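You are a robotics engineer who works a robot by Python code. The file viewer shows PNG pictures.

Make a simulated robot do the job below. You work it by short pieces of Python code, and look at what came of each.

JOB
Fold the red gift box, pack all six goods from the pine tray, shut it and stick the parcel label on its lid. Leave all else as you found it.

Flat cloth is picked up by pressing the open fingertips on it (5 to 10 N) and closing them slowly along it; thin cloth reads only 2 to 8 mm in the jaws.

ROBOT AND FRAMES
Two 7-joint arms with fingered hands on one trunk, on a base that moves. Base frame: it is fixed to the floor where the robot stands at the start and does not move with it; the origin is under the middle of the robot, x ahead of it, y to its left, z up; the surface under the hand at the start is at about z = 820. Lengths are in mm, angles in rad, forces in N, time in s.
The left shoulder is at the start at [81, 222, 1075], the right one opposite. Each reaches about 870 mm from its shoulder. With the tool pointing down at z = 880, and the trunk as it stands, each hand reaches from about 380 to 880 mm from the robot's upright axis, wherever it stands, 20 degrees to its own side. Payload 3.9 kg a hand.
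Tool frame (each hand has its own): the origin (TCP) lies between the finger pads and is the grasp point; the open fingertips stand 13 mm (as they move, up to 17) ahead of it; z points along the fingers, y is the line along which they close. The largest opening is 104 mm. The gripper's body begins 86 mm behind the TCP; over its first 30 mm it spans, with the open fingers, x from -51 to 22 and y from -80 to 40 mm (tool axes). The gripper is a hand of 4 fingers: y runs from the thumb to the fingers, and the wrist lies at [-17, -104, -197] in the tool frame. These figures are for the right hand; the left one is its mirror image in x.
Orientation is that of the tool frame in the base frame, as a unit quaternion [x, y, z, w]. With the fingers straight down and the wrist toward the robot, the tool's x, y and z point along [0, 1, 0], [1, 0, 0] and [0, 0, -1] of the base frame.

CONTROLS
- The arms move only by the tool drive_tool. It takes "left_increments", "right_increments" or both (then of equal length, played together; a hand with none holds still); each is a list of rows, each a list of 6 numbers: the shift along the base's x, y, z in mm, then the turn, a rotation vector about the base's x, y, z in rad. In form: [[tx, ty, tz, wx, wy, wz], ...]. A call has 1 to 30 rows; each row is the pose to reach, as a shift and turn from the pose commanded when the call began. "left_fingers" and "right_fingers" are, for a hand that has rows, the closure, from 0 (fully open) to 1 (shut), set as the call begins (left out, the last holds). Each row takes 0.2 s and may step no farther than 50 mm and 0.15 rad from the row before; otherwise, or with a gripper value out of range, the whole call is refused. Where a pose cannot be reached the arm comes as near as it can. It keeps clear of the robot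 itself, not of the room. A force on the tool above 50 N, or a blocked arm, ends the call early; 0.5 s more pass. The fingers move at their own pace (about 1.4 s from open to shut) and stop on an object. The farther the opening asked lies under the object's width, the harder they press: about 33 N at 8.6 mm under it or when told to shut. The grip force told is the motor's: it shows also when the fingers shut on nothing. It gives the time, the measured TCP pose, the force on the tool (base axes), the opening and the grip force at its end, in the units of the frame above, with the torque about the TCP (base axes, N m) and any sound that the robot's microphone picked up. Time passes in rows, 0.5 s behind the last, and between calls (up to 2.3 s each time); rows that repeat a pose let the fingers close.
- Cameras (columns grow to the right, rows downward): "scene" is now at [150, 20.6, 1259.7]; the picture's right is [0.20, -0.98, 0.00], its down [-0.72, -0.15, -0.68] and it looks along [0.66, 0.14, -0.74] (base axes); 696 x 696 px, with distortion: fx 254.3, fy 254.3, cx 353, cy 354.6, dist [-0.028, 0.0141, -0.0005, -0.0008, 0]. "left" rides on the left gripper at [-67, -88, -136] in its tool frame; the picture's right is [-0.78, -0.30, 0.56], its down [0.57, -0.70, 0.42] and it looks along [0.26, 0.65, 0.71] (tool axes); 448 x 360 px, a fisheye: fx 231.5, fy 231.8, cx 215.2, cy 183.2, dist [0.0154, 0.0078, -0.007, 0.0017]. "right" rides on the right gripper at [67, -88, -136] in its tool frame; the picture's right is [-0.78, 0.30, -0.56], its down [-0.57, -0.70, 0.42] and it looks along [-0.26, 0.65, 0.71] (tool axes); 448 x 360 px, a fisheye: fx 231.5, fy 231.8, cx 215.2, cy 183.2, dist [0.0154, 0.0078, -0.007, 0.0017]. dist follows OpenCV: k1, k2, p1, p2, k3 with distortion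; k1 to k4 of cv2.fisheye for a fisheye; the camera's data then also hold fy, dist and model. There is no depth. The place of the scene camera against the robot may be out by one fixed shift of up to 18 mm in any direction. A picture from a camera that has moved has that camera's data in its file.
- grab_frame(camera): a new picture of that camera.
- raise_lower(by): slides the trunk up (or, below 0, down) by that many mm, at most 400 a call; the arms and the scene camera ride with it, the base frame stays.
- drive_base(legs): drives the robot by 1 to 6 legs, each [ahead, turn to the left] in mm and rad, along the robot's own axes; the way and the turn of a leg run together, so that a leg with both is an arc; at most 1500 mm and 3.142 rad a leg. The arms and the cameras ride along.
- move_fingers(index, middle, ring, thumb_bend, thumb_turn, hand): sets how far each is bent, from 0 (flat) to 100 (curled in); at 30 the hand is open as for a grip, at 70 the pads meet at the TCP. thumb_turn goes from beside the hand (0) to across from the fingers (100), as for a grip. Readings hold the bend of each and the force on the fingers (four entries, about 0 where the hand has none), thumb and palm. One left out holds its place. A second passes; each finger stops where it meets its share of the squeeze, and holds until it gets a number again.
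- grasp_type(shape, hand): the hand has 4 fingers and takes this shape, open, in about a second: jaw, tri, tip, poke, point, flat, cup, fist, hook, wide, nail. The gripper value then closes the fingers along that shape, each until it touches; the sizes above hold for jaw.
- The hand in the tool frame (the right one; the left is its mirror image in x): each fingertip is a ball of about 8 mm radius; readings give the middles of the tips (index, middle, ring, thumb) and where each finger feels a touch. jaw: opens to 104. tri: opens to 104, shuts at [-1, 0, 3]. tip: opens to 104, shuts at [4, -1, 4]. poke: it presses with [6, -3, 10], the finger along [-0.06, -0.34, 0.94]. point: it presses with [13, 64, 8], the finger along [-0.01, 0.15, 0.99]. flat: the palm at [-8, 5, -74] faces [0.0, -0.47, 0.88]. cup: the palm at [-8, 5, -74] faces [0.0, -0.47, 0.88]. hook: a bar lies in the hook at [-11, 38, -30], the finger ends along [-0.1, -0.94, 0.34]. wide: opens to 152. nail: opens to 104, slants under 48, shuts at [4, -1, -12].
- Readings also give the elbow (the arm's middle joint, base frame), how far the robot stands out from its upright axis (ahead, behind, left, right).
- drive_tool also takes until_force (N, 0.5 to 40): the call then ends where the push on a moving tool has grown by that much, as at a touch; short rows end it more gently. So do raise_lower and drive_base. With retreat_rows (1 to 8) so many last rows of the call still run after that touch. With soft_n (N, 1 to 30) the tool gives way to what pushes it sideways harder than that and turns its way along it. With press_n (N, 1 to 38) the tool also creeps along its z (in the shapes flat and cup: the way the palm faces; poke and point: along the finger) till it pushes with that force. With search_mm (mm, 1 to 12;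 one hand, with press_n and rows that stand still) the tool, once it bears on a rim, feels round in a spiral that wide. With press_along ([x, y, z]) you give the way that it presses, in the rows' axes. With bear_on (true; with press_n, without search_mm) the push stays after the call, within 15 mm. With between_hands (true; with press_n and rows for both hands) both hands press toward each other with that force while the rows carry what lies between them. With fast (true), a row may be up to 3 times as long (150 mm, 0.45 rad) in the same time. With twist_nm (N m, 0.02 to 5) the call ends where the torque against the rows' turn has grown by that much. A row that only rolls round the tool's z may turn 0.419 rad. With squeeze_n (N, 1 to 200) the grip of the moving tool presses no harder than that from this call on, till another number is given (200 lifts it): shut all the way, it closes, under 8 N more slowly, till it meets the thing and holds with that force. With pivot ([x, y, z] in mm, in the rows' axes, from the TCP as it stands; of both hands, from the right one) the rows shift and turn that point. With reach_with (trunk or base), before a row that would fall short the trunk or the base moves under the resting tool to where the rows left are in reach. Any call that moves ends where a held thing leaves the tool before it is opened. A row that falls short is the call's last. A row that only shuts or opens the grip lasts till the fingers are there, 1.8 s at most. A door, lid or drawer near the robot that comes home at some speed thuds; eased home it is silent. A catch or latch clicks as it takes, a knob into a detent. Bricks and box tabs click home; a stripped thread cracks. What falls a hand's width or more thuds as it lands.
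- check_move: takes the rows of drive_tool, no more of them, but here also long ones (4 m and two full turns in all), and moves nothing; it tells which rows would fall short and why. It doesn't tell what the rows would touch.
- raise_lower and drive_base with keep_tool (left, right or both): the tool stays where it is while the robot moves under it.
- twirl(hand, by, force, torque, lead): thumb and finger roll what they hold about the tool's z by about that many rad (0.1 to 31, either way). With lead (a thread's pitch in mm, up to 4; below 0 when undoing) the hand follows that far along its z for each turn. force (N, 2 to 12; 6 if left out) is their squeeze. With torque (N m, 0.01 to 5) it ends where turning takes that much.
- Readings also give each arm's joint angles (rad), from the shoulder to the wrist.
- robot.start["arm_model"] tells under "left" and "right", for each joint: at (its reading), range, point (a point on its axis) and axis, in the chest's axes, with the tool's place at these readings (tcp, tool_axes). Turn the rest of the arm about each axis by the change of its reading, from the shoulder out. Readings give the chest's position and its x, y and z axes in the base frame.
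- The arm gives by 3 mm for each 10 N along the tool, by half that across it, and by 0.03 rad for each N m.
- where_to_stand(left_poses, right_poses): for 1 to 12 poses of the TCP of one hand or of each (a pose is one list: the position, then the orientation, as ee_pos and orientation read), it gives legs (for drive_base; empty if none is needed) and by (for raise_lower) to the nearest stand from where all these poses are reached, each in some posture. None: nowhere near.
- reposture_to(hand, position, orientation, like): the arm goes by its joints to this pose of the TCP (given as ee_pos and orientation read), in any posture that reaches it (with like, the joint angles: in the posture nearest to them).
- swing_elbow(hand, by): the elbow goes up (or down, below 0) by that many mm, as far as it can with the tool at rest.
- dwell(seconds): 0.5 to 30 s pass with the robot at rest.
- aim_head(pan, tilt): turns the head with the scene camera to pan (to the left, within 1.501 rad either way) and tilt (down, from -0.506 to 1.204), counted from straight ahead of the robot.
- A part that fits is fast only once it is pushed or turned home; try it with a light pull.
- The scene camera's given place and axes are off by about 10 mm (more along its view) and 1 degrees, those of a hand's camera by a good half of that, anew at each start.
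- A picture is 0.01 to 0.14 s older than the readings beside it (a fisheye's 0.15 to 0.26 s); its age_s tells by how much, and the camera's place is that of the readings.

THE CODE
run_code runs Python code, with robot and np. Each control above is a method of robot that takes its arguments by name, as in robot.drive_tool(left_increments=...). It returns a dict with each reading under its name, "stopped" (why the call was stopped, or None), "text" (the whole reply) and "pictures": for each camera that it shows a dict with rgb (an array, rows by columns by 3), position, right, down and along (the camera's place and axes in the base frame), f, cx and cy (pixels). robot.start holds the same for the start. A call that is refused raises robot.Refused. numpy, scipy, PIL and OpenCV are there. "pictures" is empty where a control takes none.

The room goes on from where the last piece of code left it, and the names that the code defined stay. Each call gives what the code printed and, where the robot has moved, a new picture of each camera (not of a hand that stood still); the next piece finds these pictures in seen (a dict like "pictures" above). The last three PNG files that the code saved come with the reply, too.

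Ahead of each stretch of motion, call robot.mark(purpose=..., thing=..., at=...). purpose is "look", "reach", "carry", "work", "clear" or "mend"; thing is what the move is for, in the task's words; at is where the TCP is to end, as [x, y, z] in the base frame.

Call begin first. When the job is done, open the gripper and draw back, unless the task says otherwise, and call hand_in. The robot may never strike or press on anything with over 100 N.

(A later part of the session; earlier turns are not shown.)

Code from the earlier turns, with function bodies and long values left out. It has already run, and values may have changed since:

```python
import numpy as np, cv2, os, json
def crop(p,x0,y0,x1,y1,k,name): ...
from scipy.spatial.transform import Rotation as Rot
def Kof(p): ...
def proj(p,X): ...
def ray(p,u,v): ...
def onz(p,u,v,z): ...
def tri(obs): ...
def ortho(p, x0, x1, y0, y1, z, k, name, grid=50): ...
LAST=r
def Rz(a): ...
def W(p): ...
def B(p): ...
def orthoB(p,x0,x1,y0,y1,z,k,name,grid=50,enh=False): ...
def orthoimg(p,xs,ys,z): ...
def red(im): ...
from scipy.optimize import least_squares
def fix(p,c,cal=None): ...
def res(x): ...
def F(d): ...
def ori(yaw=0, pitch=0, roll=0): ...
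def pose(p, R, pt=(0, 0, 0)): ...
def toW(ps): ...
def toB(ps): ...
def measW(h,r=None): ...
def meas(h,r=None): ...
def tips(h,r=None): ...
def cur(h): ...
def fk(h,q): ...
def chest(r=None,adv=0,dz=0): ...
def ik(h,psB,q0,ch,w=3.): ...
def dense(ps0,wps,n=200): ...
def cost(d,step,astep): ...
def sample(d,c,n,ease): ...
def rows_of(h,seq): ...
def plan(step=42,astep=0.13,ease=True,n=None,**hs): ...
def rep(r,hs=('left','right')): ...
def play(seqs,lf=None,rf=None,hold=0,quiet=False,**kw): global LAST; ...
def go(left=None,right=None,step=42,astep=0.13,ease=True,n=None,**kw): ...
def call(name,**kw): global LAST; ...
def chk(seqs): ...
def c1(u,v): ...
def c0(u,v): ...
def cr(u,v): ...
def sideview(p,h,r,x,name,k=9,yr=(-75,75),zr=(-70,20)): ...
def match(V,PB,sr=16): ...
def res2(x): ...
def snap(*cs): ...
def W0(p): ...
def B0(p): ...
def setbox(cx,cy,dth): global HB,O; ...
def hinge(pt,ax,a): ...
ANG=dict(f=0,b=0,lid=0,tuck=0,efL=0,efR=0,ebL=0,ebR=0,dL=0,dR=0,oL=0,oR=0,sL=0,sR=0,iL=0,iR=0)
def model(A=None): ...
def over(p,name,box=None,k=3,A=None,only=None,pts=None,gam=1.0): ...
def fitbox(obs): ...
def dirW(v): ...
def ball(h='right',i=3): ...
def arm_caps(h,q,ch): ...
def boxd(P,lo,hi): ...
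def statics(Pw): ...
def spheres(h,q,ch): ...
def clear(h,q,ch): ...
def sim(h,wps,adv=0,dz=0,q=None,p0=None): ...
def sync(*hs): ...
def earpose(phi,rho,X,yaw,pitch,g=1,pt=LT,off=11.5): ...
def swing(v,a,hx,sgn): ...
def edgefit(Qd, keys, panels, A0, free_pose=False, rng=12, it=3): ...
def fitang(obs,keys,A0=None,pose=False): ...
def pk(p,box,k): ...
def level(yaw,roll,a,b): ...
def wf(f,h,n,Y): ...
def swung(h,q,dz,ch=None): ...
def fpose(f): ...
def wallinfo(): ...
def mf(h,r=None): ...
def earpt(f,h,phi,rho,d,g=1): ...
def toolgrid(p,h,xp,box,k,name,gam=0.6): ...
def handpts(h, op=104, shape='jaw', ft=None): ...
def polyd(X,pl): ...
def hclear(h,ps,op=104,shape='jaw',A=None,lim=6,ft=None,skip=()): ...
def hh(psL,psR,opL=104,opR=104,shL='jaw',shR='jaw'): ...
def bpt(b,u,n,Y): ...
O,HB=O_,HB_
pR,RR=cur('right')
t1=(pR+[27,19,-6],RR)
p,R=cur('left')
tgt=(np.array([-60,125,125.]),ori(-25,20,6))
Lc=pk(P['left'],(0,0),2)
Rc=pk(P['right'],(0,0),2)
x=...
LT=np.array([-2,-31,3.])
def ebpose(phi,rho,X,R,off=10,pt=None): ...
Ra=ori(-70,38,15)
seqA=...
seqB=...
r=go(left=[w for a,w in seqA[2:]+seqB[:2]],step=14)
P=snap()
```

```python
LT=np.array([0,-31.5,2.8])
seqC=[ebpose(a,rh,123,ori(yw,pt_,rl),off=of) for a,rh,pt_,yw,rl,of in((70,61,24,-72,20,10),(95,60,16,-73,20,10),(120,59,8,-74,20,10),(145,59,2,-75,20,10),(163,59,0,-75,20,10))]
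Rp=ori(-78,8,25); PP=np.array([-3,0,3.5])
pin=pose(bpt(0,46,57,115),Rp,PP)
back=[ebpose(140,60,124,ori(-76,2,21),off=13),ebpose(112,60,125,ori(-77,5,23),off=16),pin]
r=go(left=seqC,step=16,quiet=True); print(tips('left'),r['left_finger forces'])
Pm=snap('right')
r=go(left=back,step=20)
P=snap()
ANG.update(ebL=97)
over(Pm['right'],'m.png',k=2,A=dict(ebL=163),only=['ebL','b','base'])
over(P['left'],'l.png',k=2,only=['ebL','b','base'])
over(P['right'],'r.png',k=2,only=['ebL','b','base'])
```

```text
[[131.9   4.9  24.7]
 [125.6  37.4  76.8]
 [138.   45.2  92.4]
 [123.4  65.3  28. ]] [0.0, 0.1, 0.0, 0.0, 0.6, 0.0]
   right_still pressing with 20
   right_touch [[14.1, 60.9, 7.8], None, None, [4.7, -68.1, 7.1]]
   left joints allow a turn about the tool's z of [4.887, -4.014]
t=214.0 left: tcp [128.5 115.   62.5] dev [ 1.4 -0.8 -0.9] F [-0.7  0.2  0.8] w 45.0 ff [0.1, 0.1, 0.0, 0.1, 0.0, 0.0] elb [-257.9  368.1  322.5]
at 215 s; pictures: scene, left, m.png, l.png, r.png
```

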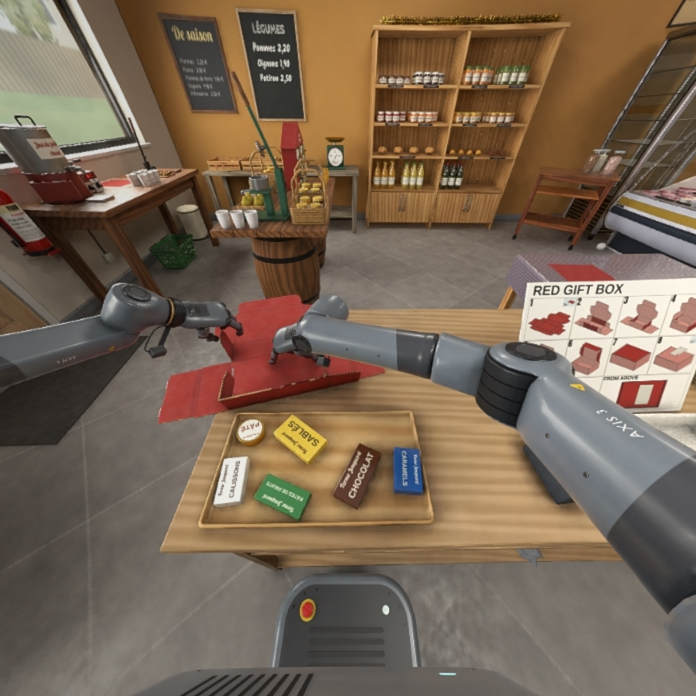

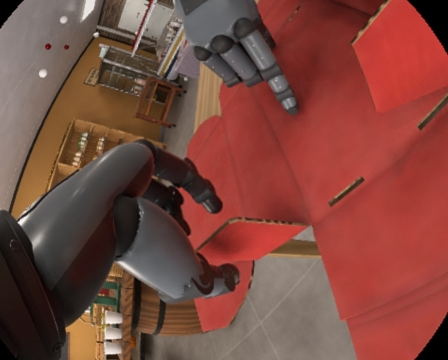

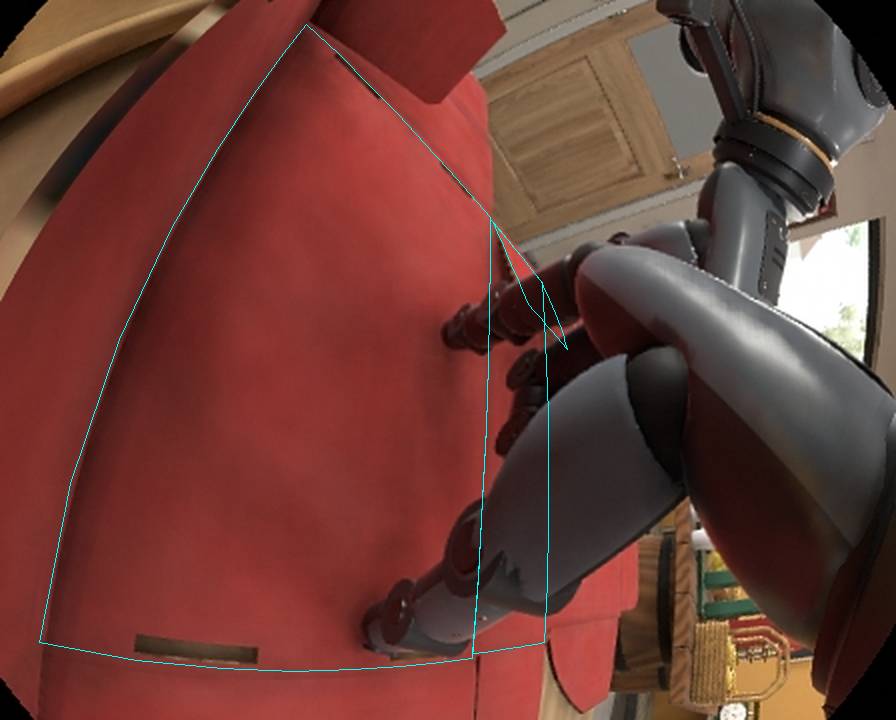

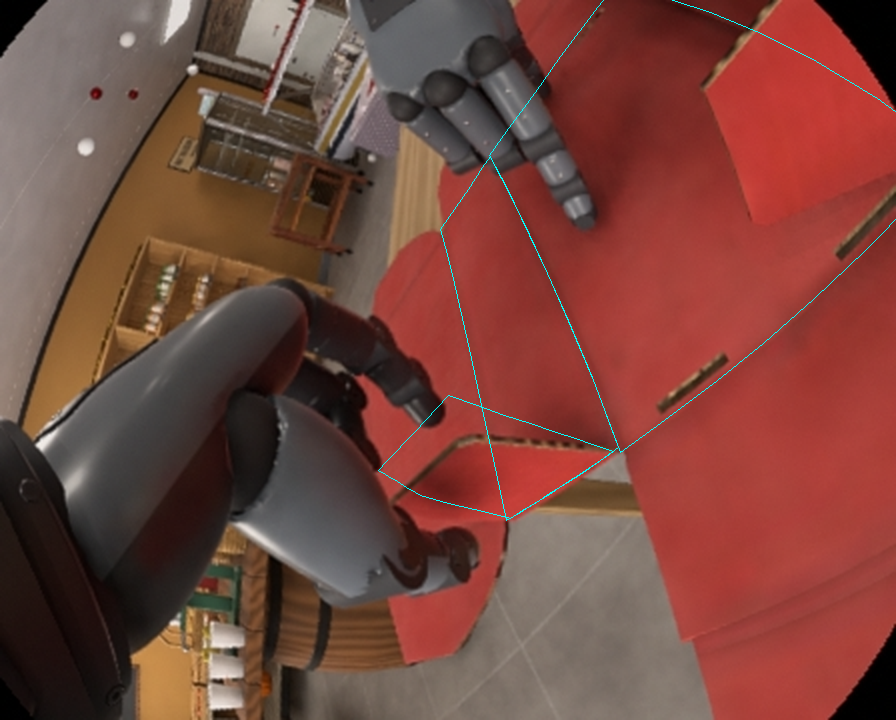

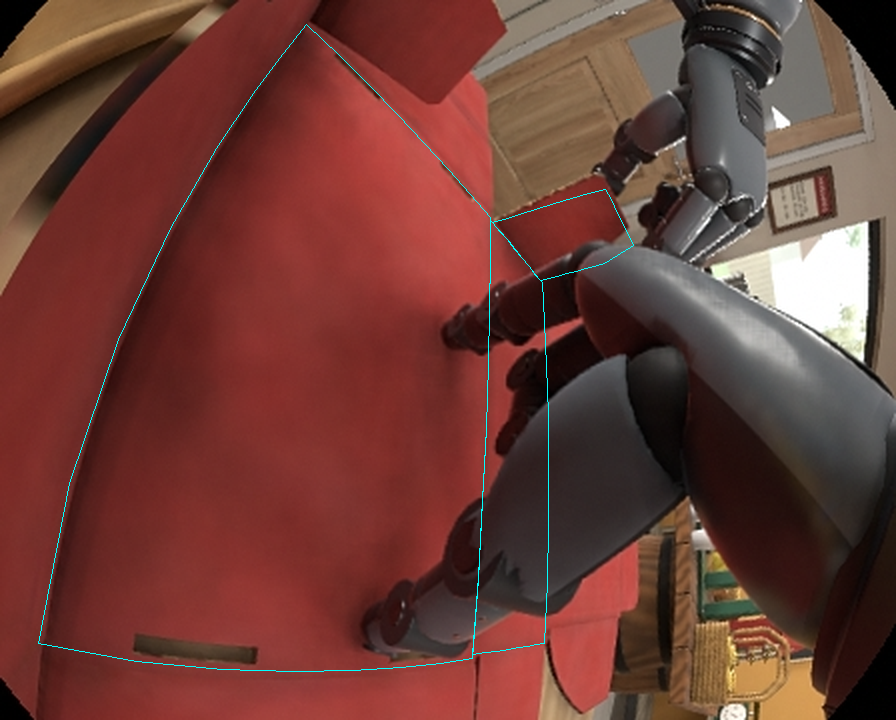

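```python
Lc=pk(P['left'],(0,0),2); Rc=pk(P['right'],(0,0),2)
x=fitang([Lc(472,440)+('ebL',4),Rc(594,175)+('ebL',4)],['ebL'])
crop(P['left'],170,170,330,290,7,'l.png'); crop(P['right'],230,60,350,160,9,'r.png')
over(P['left'],'l2.png',box=(170,170,330,290),k=7,A=dict(ebL=x[0]),only=['ebL','b','base'])
```

```text
{'ebL': np.float64(84.1)} res [-7.7  1.9  3.6 -2.2]
at 215 s; pictures: l.png, r.png, l2.png
```

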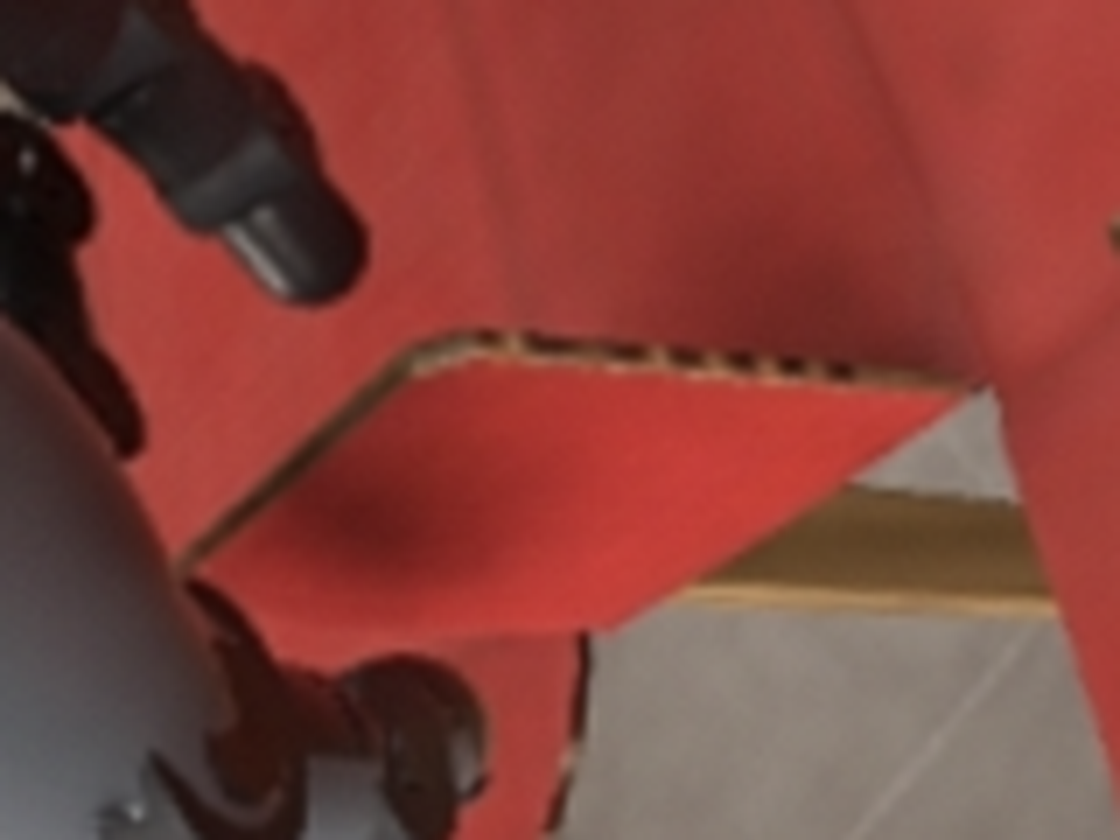

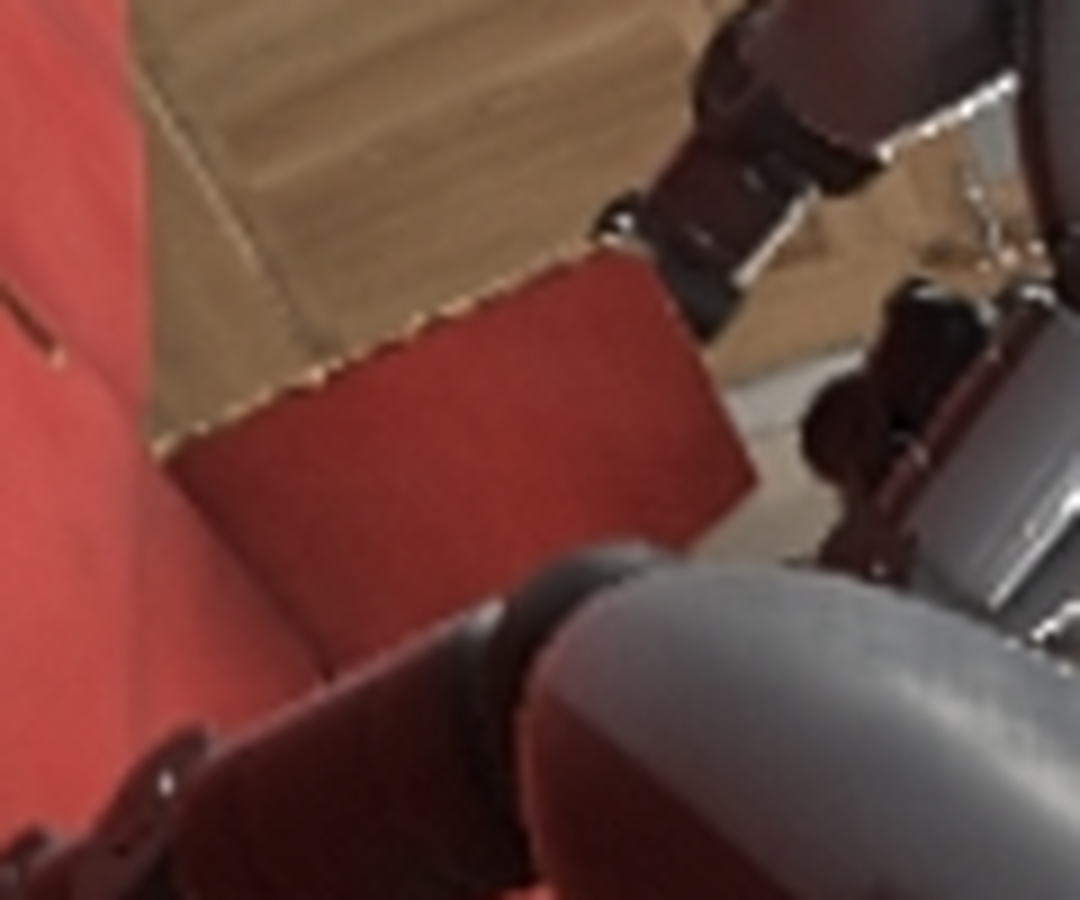

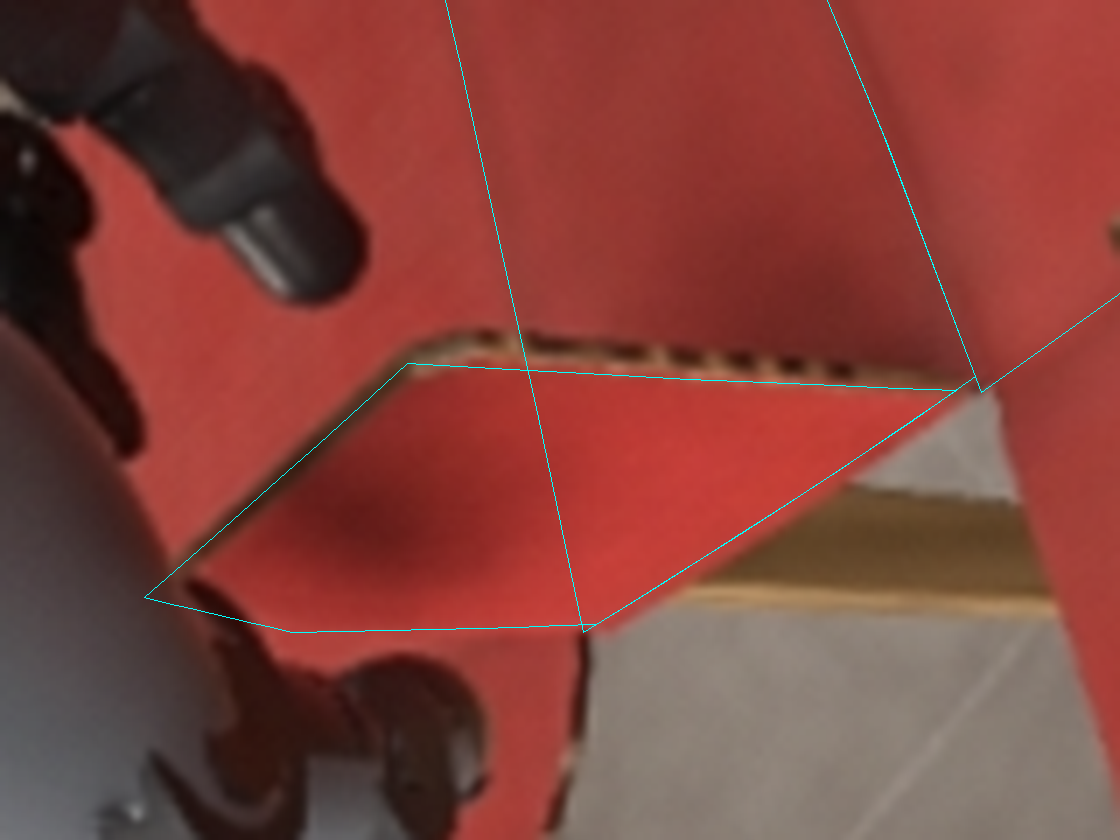

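```python
ANG.update(ebL=85)
pin=pose(bpt(0,45,55,124),Rp,PP)
robot.mark(purpose='reach',thing='red gift box: pinch the left back ear',at=list(map(float,W(pin[0]))))
r=go(left=[pin],step=5,lf=1.0,squeeze_n=26,hold=7)
print(tips('left'),r['left_fingertips'])
```

```text
left_mean force [0.03, -0.06, 0.3]
   left_touch [[-6.7, -0.7, 4.0], None, None, [0.1, -3.2, 1.6]]
   right_mean force [-4.69, -2.49, 19.45]
   right_still pressing with 20
   right_touch [[14.3, 59.6, 7.2], None, None, [4.3, -68.4, 7.4]]
   left joints allow a turn about the tool's z of [4.887, -4.014]
t=217.6 left: tcp [126.6 123.3  59.8] dev [ 0.5 -1.4 -1.6] F [-0.6 -1.2  0.4] w 0.0 ff [18.1, 0.1, 0.0, 0.0, 16.9, 0.0] elb [-264.7  373.4  322.1]
[[123.1 118.8  53.8]
 [115.1 131.1 107. ]
 [128.3 138.8 121.6]
 [127.4 132.5  56.2]] [[-6.5, 3.1, 4.1], [11.2, -3.0, -47.8], [30.5, -6.6, -55.5], [0.9, -9.4, 3.0]]
at 218 s; pictures: scene, left
```

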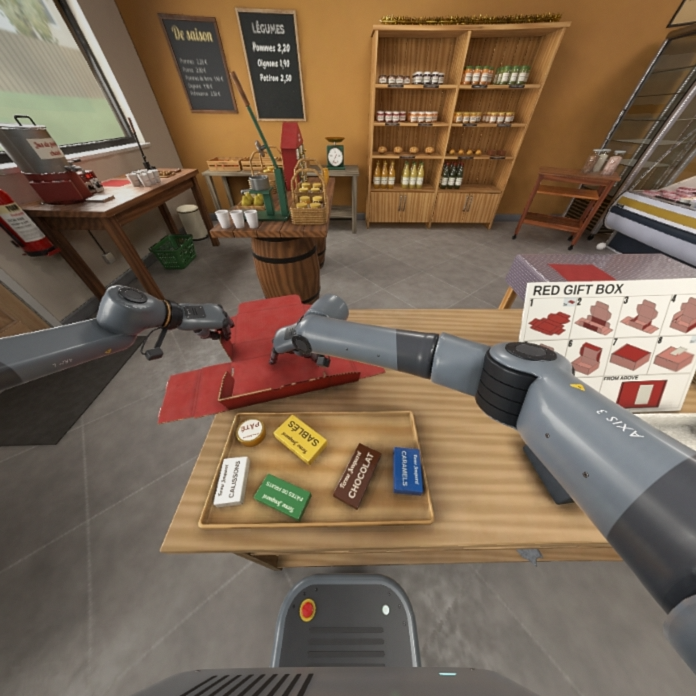

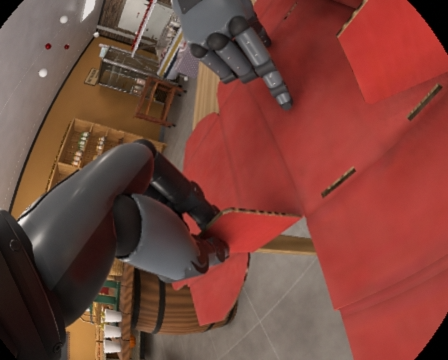

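```python
ft=np.array(LAST['left_fingertips']); PP=(ft[0]+ft[3])/2
p,R=meas('left'); q=p+R@PP; ub,nb=q[0]-80,q[2]-2; print(q,ub,nb)
def bpose(b,Y=None): return pose(bpt(b,ub,nb,(125-6*min(b,45)/45) if Y is None else Y),Rp,PP)
def binfo():
    ft=np.array(LAST['left_fingertips']); p,R=meas('left'); q=p+R@((ft[0]+ft[3])/2); Fm=mf('left')
    a=np.arctan2(q[2]-2,q[0]-80); print('b %.1f r %.1f (%.1f) Ft %.1f Fr %.1f Fy %.1f'%(np.degrees(a-np.arctan2(nb,ub)),np.hypot(q[0]-80,q[2]-2),np.hypot(ub,nb),-Fm[0]*np.sin(a)+Fm[2]*np.cos(a),Fm[0]*np.cos(a)+Fm[2]*np.sin(a),Fm[1]),q,LAST['left_finger forces'])
robot.mark(purpose='work',thing='red gift box: raise the back wall',at=list(map(float,W(bpose(87)[0]))))
r=go(left=[bpose(b) for b in np.linspace(5,70,14)],step=9)
binfo()
P=snap()
ANG.update(b=70,ebL=92)
over(P['scene'],'s.png',box=(130,160,450,450),k=4)
over(P['left'],'l.png',k=2)
over(P['right'],'r.png',k=2)
```

```text
[125.3 125.7  55. ] 45.268237148557205 53.01137533559759
   left_touch [[-6.4, -0.4, 3.7], None, None, [3.4, -2.2, 2.0]]
   right_still pressing with 20
   right_touch [[13.8, 60.4, 7.3], None, None, [3.9, -67.0, 7.5]]
   left joints allow a turn about the tool's z of [4.712, -3.142]
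t=220.8 left: tcp [ 52.  117.8  74.9] dev [4.9 1.2 7.5] F [ 7.8  3.2 11.3] w 0.0 ff [27.3, 0.0, 0.0, 0.0, 30.3, 0.0] elb [-305.1  414.1  356.5]
b 62.7 r 74.3 (69.7) Ft -11.5 Fr 7.5 Fy 3.2 [ 51.9 118.6  70.8] [27.3, 0.0, 0.0, 0.0, 30.3, 0.0]
at 222 s; pictures: scene, left, s.png, l.png, r.png
```

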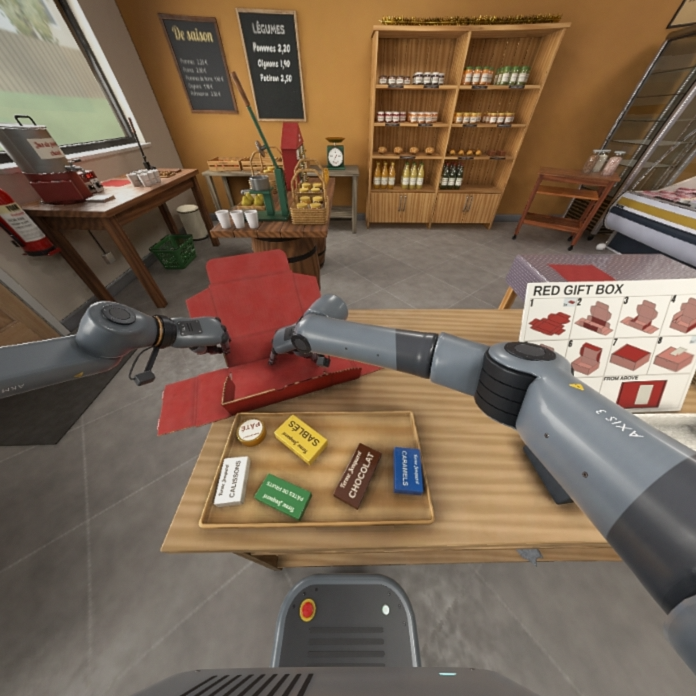

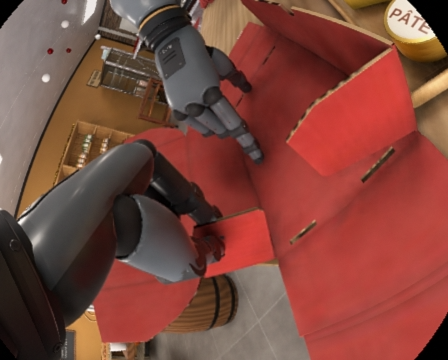

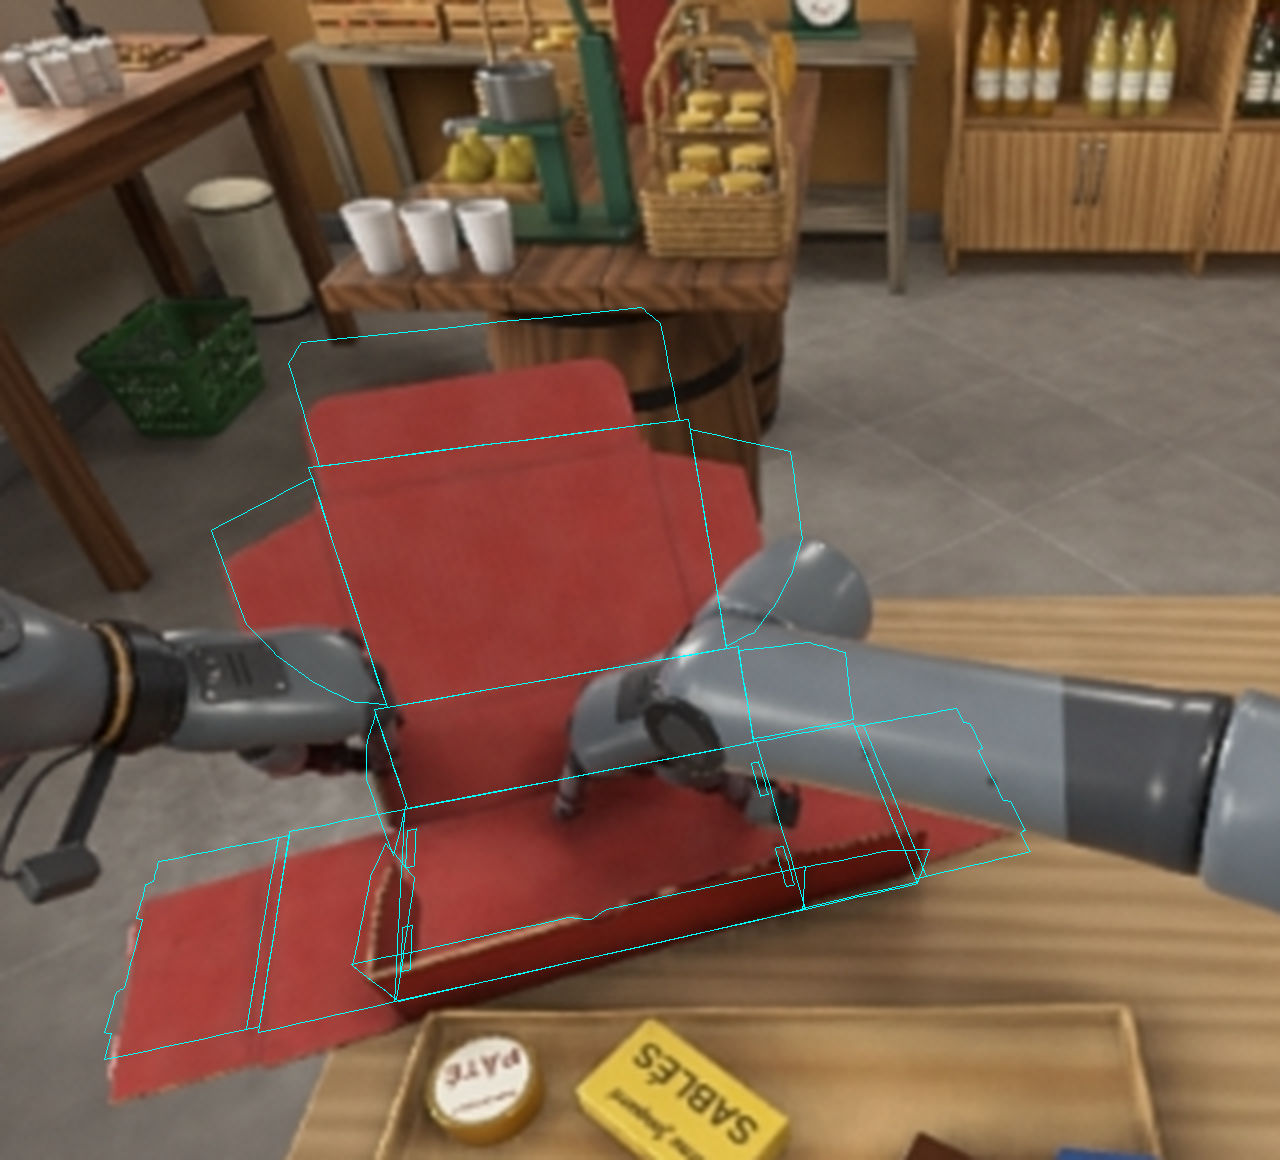

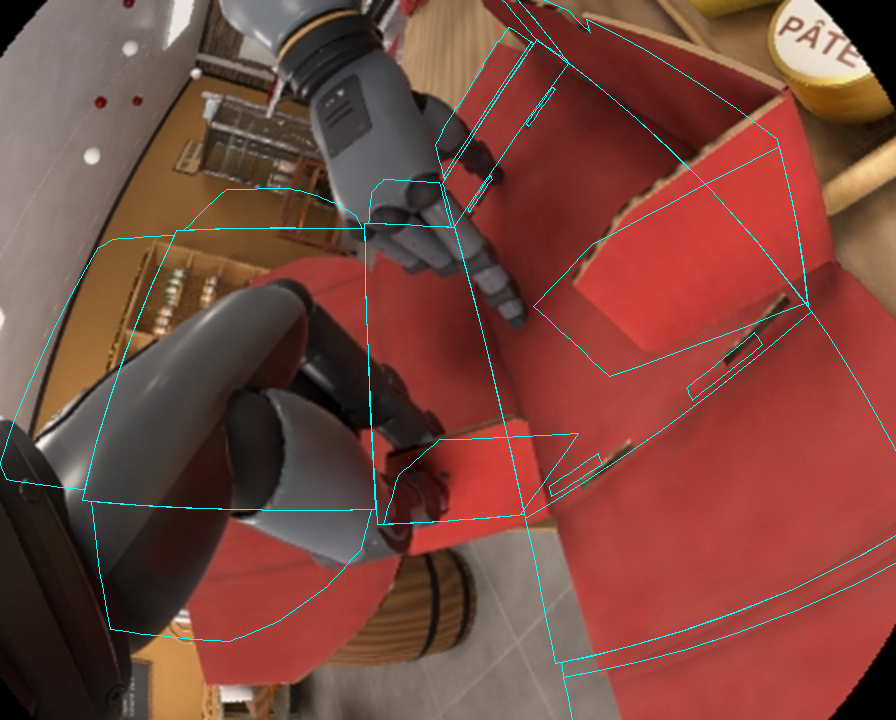

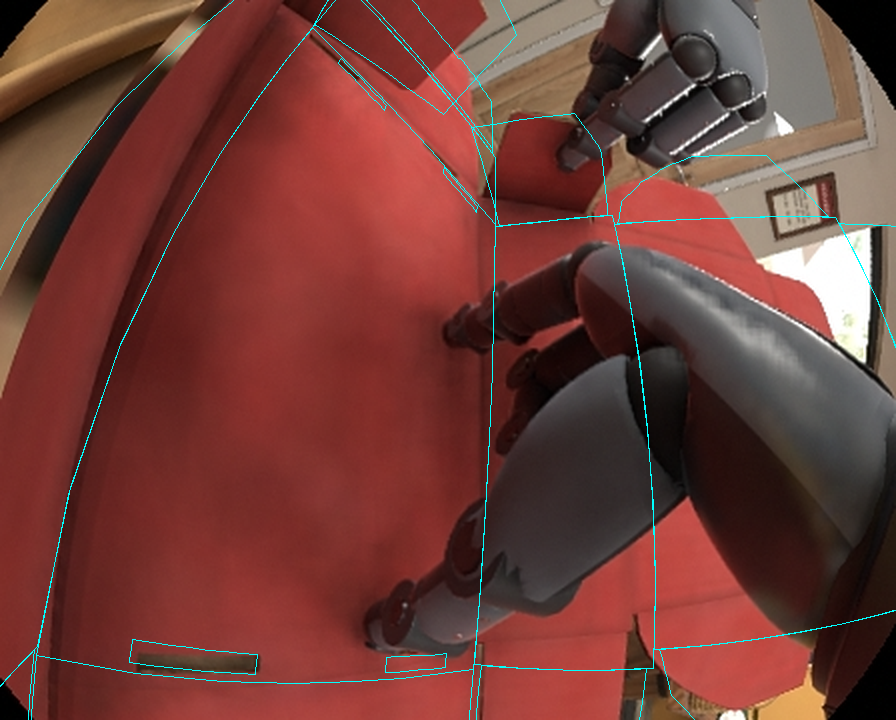

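```python
print(LAST['left_torque'],np.array(LAST['left_torque'])@Rz(HB),LAST['right_ft_force'],LAST['right_finger forces'],tips('right'),LAST['left_fingertips'])
S=pk(P['scene'],(130,160),4); Lc=pk(P['left'],(0,0),2); Rc=pk(P['right'],(0,0),2)
obs=[S(113,1103)+([-75,277,2],),S(1008,832)+([-75,-277,2],),Lc(835,262)+([-80,122,2],),Lc(631,443)+([25,118,3],),Lc(583,483)+([59,118,3],),Lc(727,361)+([-25,118,3],),Rc(258,662)+([-25,-118,3],),Rc(138,661)+([-59,-118,3],),Rc(339,61)+([-59,118,3],)]
def fit6(obs):
    def f(x):
        R=Rot.from_rotvec(np.radians(x[3:])).as_matrix()
        return np.concatenate([proj(p,W(R@np.asarray(m,float)+x[:3]))-[u,v] for p,u,v,m in obs])
    s=least_squares(f,np.zeros(6)); print('fit6',s.x,'res',s.fun); return s.x
x6=fit6(obs); x=fitbox(obs)
O_,HB_=O.copy(),HB
setbox(*x)
print('front-left corner old',B0(W([-80,123,0])),B0(W([-80,60,0])))
y=fitang([S(318,402)+('tuck',3),S(610,364)+('tuck',2),S(229,559)+('dL',5),S(744,467)+('dR',5),Rc(512,114)+('ebL',4),Lc(523,420)+('ebL',4)],['b','lid','ebL'],dict(b=50,lid=0,ebL=90))
ANG.update(b=y[0],lid=y[1],ebL=y[2])
over(P['scene'],'s.png',box=(130,160,450,450),k=4)
over(P['left'],'l.png',k=2)
over(P['right'],'r.png',k=2)
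binfo()
```

```text
[-0.02, -0.28, 0.3] [-0.  -0.3  0.3] [-4.0, -0.2, 18.9] [7.4, 0.0, 0.0, 0.0, 11.2, 0.1] [[  42.6   14.5    6.9]
 [  26.9  -50.4   58.5]
 [  39.9  -58.2   72.6]
 [  15.6 -102.9   10.6]] [[-6.5, 4.2, 5.6], [10.7, -2.0, -58.2], [30.1, -4.6, -65.0], [3.1, -6.9, 1.5]]
fit6 [-5.2  0.4 -6.6  1.3  2.8  4.7] res [ -2.5  -1.4   4.3   2.2  -2.8   1.8   0.5   2.   -0.4   2.8  -4.5   3.4
  -1.2   1.    1.2   1.8 -11.3  -8.4]
fit [-7.5  1.4  4.2] res [ -2.6  -0.3   4.9   1.2   0.6   2.6  -1.5   1.7  -4.1   2.5  -3.7   3.2
   2.1   2.4  -0.9   1.8 -11.3 -10.7]
box now [-54.7 215.8   0. ] 23.28114797531401
front-left corner old [-176.8  297.1    0. ] [-151.9  239.3    0. ]
{'b': np.float64(47.1), 'lid': np.float64(-5.1), 'ebL': np.float64(96.8)} res [ 1.9 -0.3 -0.5 -0.9  0.6 -0.5  0.9 -0.1  1.6 -1.1  0.7 -0.8]
b 50.5 r 69.9 (69.7) Ft -9.9 Fr 9.7 Fy 2.6 [ 67.8 112.5  70.8] [27.3, 0.0, 0.0, 0.0, 30.3, 0.0]
at 222 s; pictures: s.png, l.png, r.png
```

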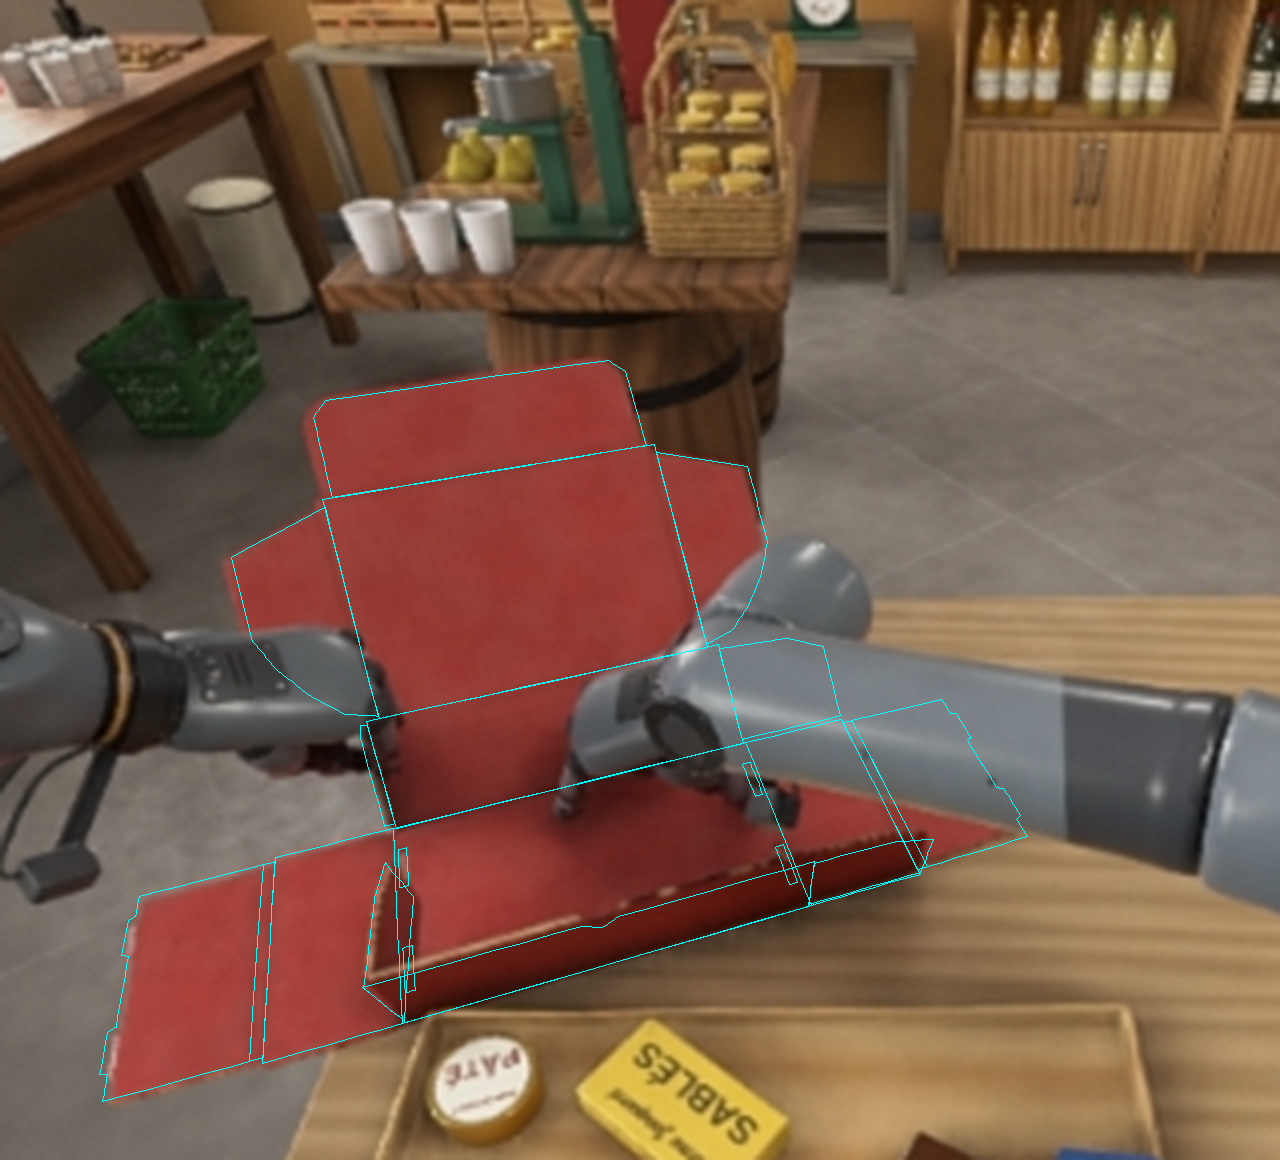

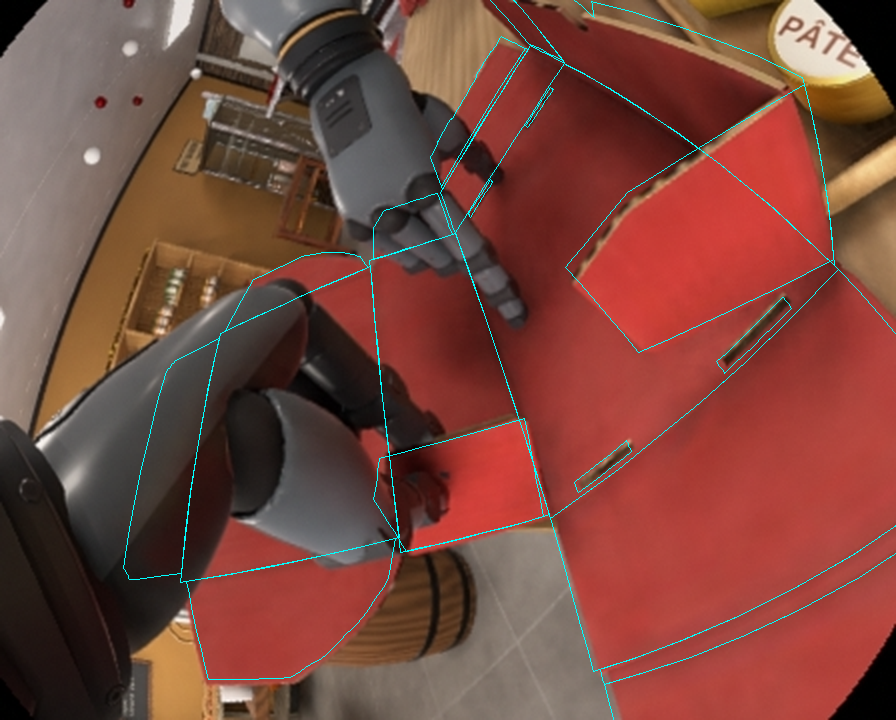

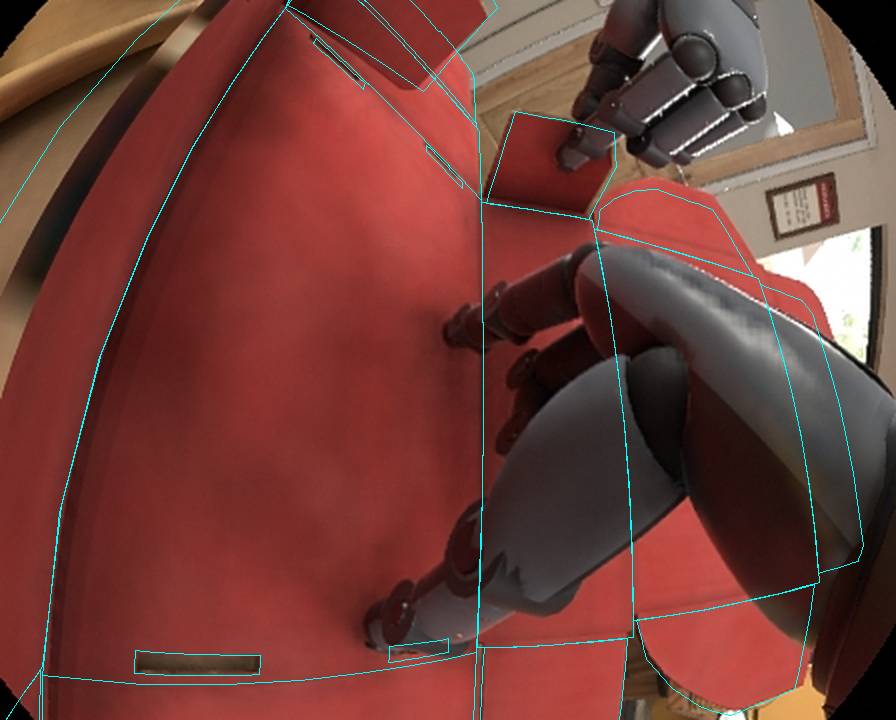

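```python
ft=np.array(LAST['left_fingertips']); PP=(ft[0]+ft[3])/2
p,R=meas('left'); q=p+R@PP; rb=np.hypot(q[0]-80,q[2]-2); a0=np.degrees(np.arctan2(q[2]-2,q[0]-80)); b0=48.; Rb0=cur('left')[1]
ub,nb=rb*np.cos(np.radians(a0-b0)),rb*np.sin(np.radians(a0-b0)); print(ub,nb)
def bpose(b,turn,Y=114): return pose(bpt(b,ub,nb,Y),Rot.from_euler('y',-turn,degrees=True).as_matrix()@Rb0,PP)
for b,t in((48,3),(58,14),(68,22),(87,22)): print(b,hclear('left',bpose(b,t),3,'tip',dict(b=b,lid=0),lim=12),hclear('right',meas('right'),95,'nail',dict(b=b,lid=0),lim=15))
sim('left',[bpose(68,22),bpose(87,22)])
r=go(left=[bpose(50,5),bpose(56,11),bpose(62,17),bpose(68,22)],step=7,astep=0.07,lf=1.0,squeeze_n=17,hold=2)
binfo(); print(np.array(LAST['left_torque'])@Rz(HB))
P=snap()
ANG.update(b=68,lid=-2)
over(P['scene'],'s.png',box=(130,160,450,450),k=4)
over(P['left'],'l.png',k=2)
over(P['right'],'r.png',k=2)
```

```text
42.98406507051739 55.106927308009936
48 {'idx3-ebL': 8, 'idxT-ebL': 2, 'midC-ebL': 8, 'th3-ebL': 7, 'thT-ebL': -1} {'idx2-base': 8, 'idx3-base': 1, 'idxT-base': -6, 'th2-base': 14, 'th3-base': 6, 'thT-base': -3, 'thT-oR': 11}
58 {'idx3-ebL': 8, 'idxT-ebL': 2, 'midC-ebL': 8, 'th3-ebL': 7, 'thT-ebL': -1} {'idx2-base': 8, 'idx3-base': 1, 'idxT-base': -6, 'th2-base': 14, 'th3-base': 6, 'thT-base': -3, 'thT-oR': 11}
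68 {'idx3-ebL': 8, 'idxT-ebL': 2, 'midC-ebL': 8, 'th3-ebL': 7, 'thT-ebL': -1} {'idx2-base': 8, 'idx3-base': 1, 'idxT-base': -6, 'th2-base': 14, 'th3-base': 6, 'thT-base': -3, 'thT-oR': 11}
87 {'palm-efL': 8, 'idx3-ebL': 8, 'idxT-ebL': 2, 'midC-ebL': 11, 'th3-ebL': 7, 'thT-ebL': -1} {'idx2-base': 8, 'idx3-base': 1, 'idxT-base': -6, 'th2-base': 14, 'th3-base': 6, 'thT-base': -3, 'ringC-b': 6, 'ringC-lid': 13, 'thT-oR': 11}
left [ 43.6 113.2  66.3] err 0.1/0.1 q [0.21, 1.45, -0.71, 1.83, -0.71, 0.03, 1.05] elb0 [-536.2  517.   300.5] {}
left [ 25.8 113.2  51.6] err 0.0/0.0 q [0.11, 1.42, -0.65, 1.87, -0.74, 0.01, 1.03] elb0 [-548.3  516.3  290.2] {}
   left_mean force [3.14, 1.51, 5.21]
   left_touch [[-6.9, -0.8, 3.0], None, None, [-0.8, -4.3, 4.0]]
   right_mean force [-2.58, 1.42, 19.76]
   right_still pressing with 20
   right_touch [[14.0, 59.8, 6.6], None, None, [3.9, -66.9, 8.2]]
   left joints allow a turn about the tool's z of [4.538, -1.745]
t=225.9 left: tcp [ 47.1 113.9  68. ] dev [3.5 0.7 1.7] F [3.3 1.  5.1] w 0.0 ff [18.4, 0.0, 0.1, 0.1, 19.3, 0.1] elb [-320.6  466.4  296.1]
b 66.9 r 68.3 (69.9) Ft -5.3 Fr 3.0 Fy 1.4 [ 46.9 116.   61.8] [18.4, 0.0, 0.1, 0.1, 19.3, 0.1]
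[-0.  -0.1  0.1]
at 227 s; pictures: scene, left, s.png, l.png, r.png
```

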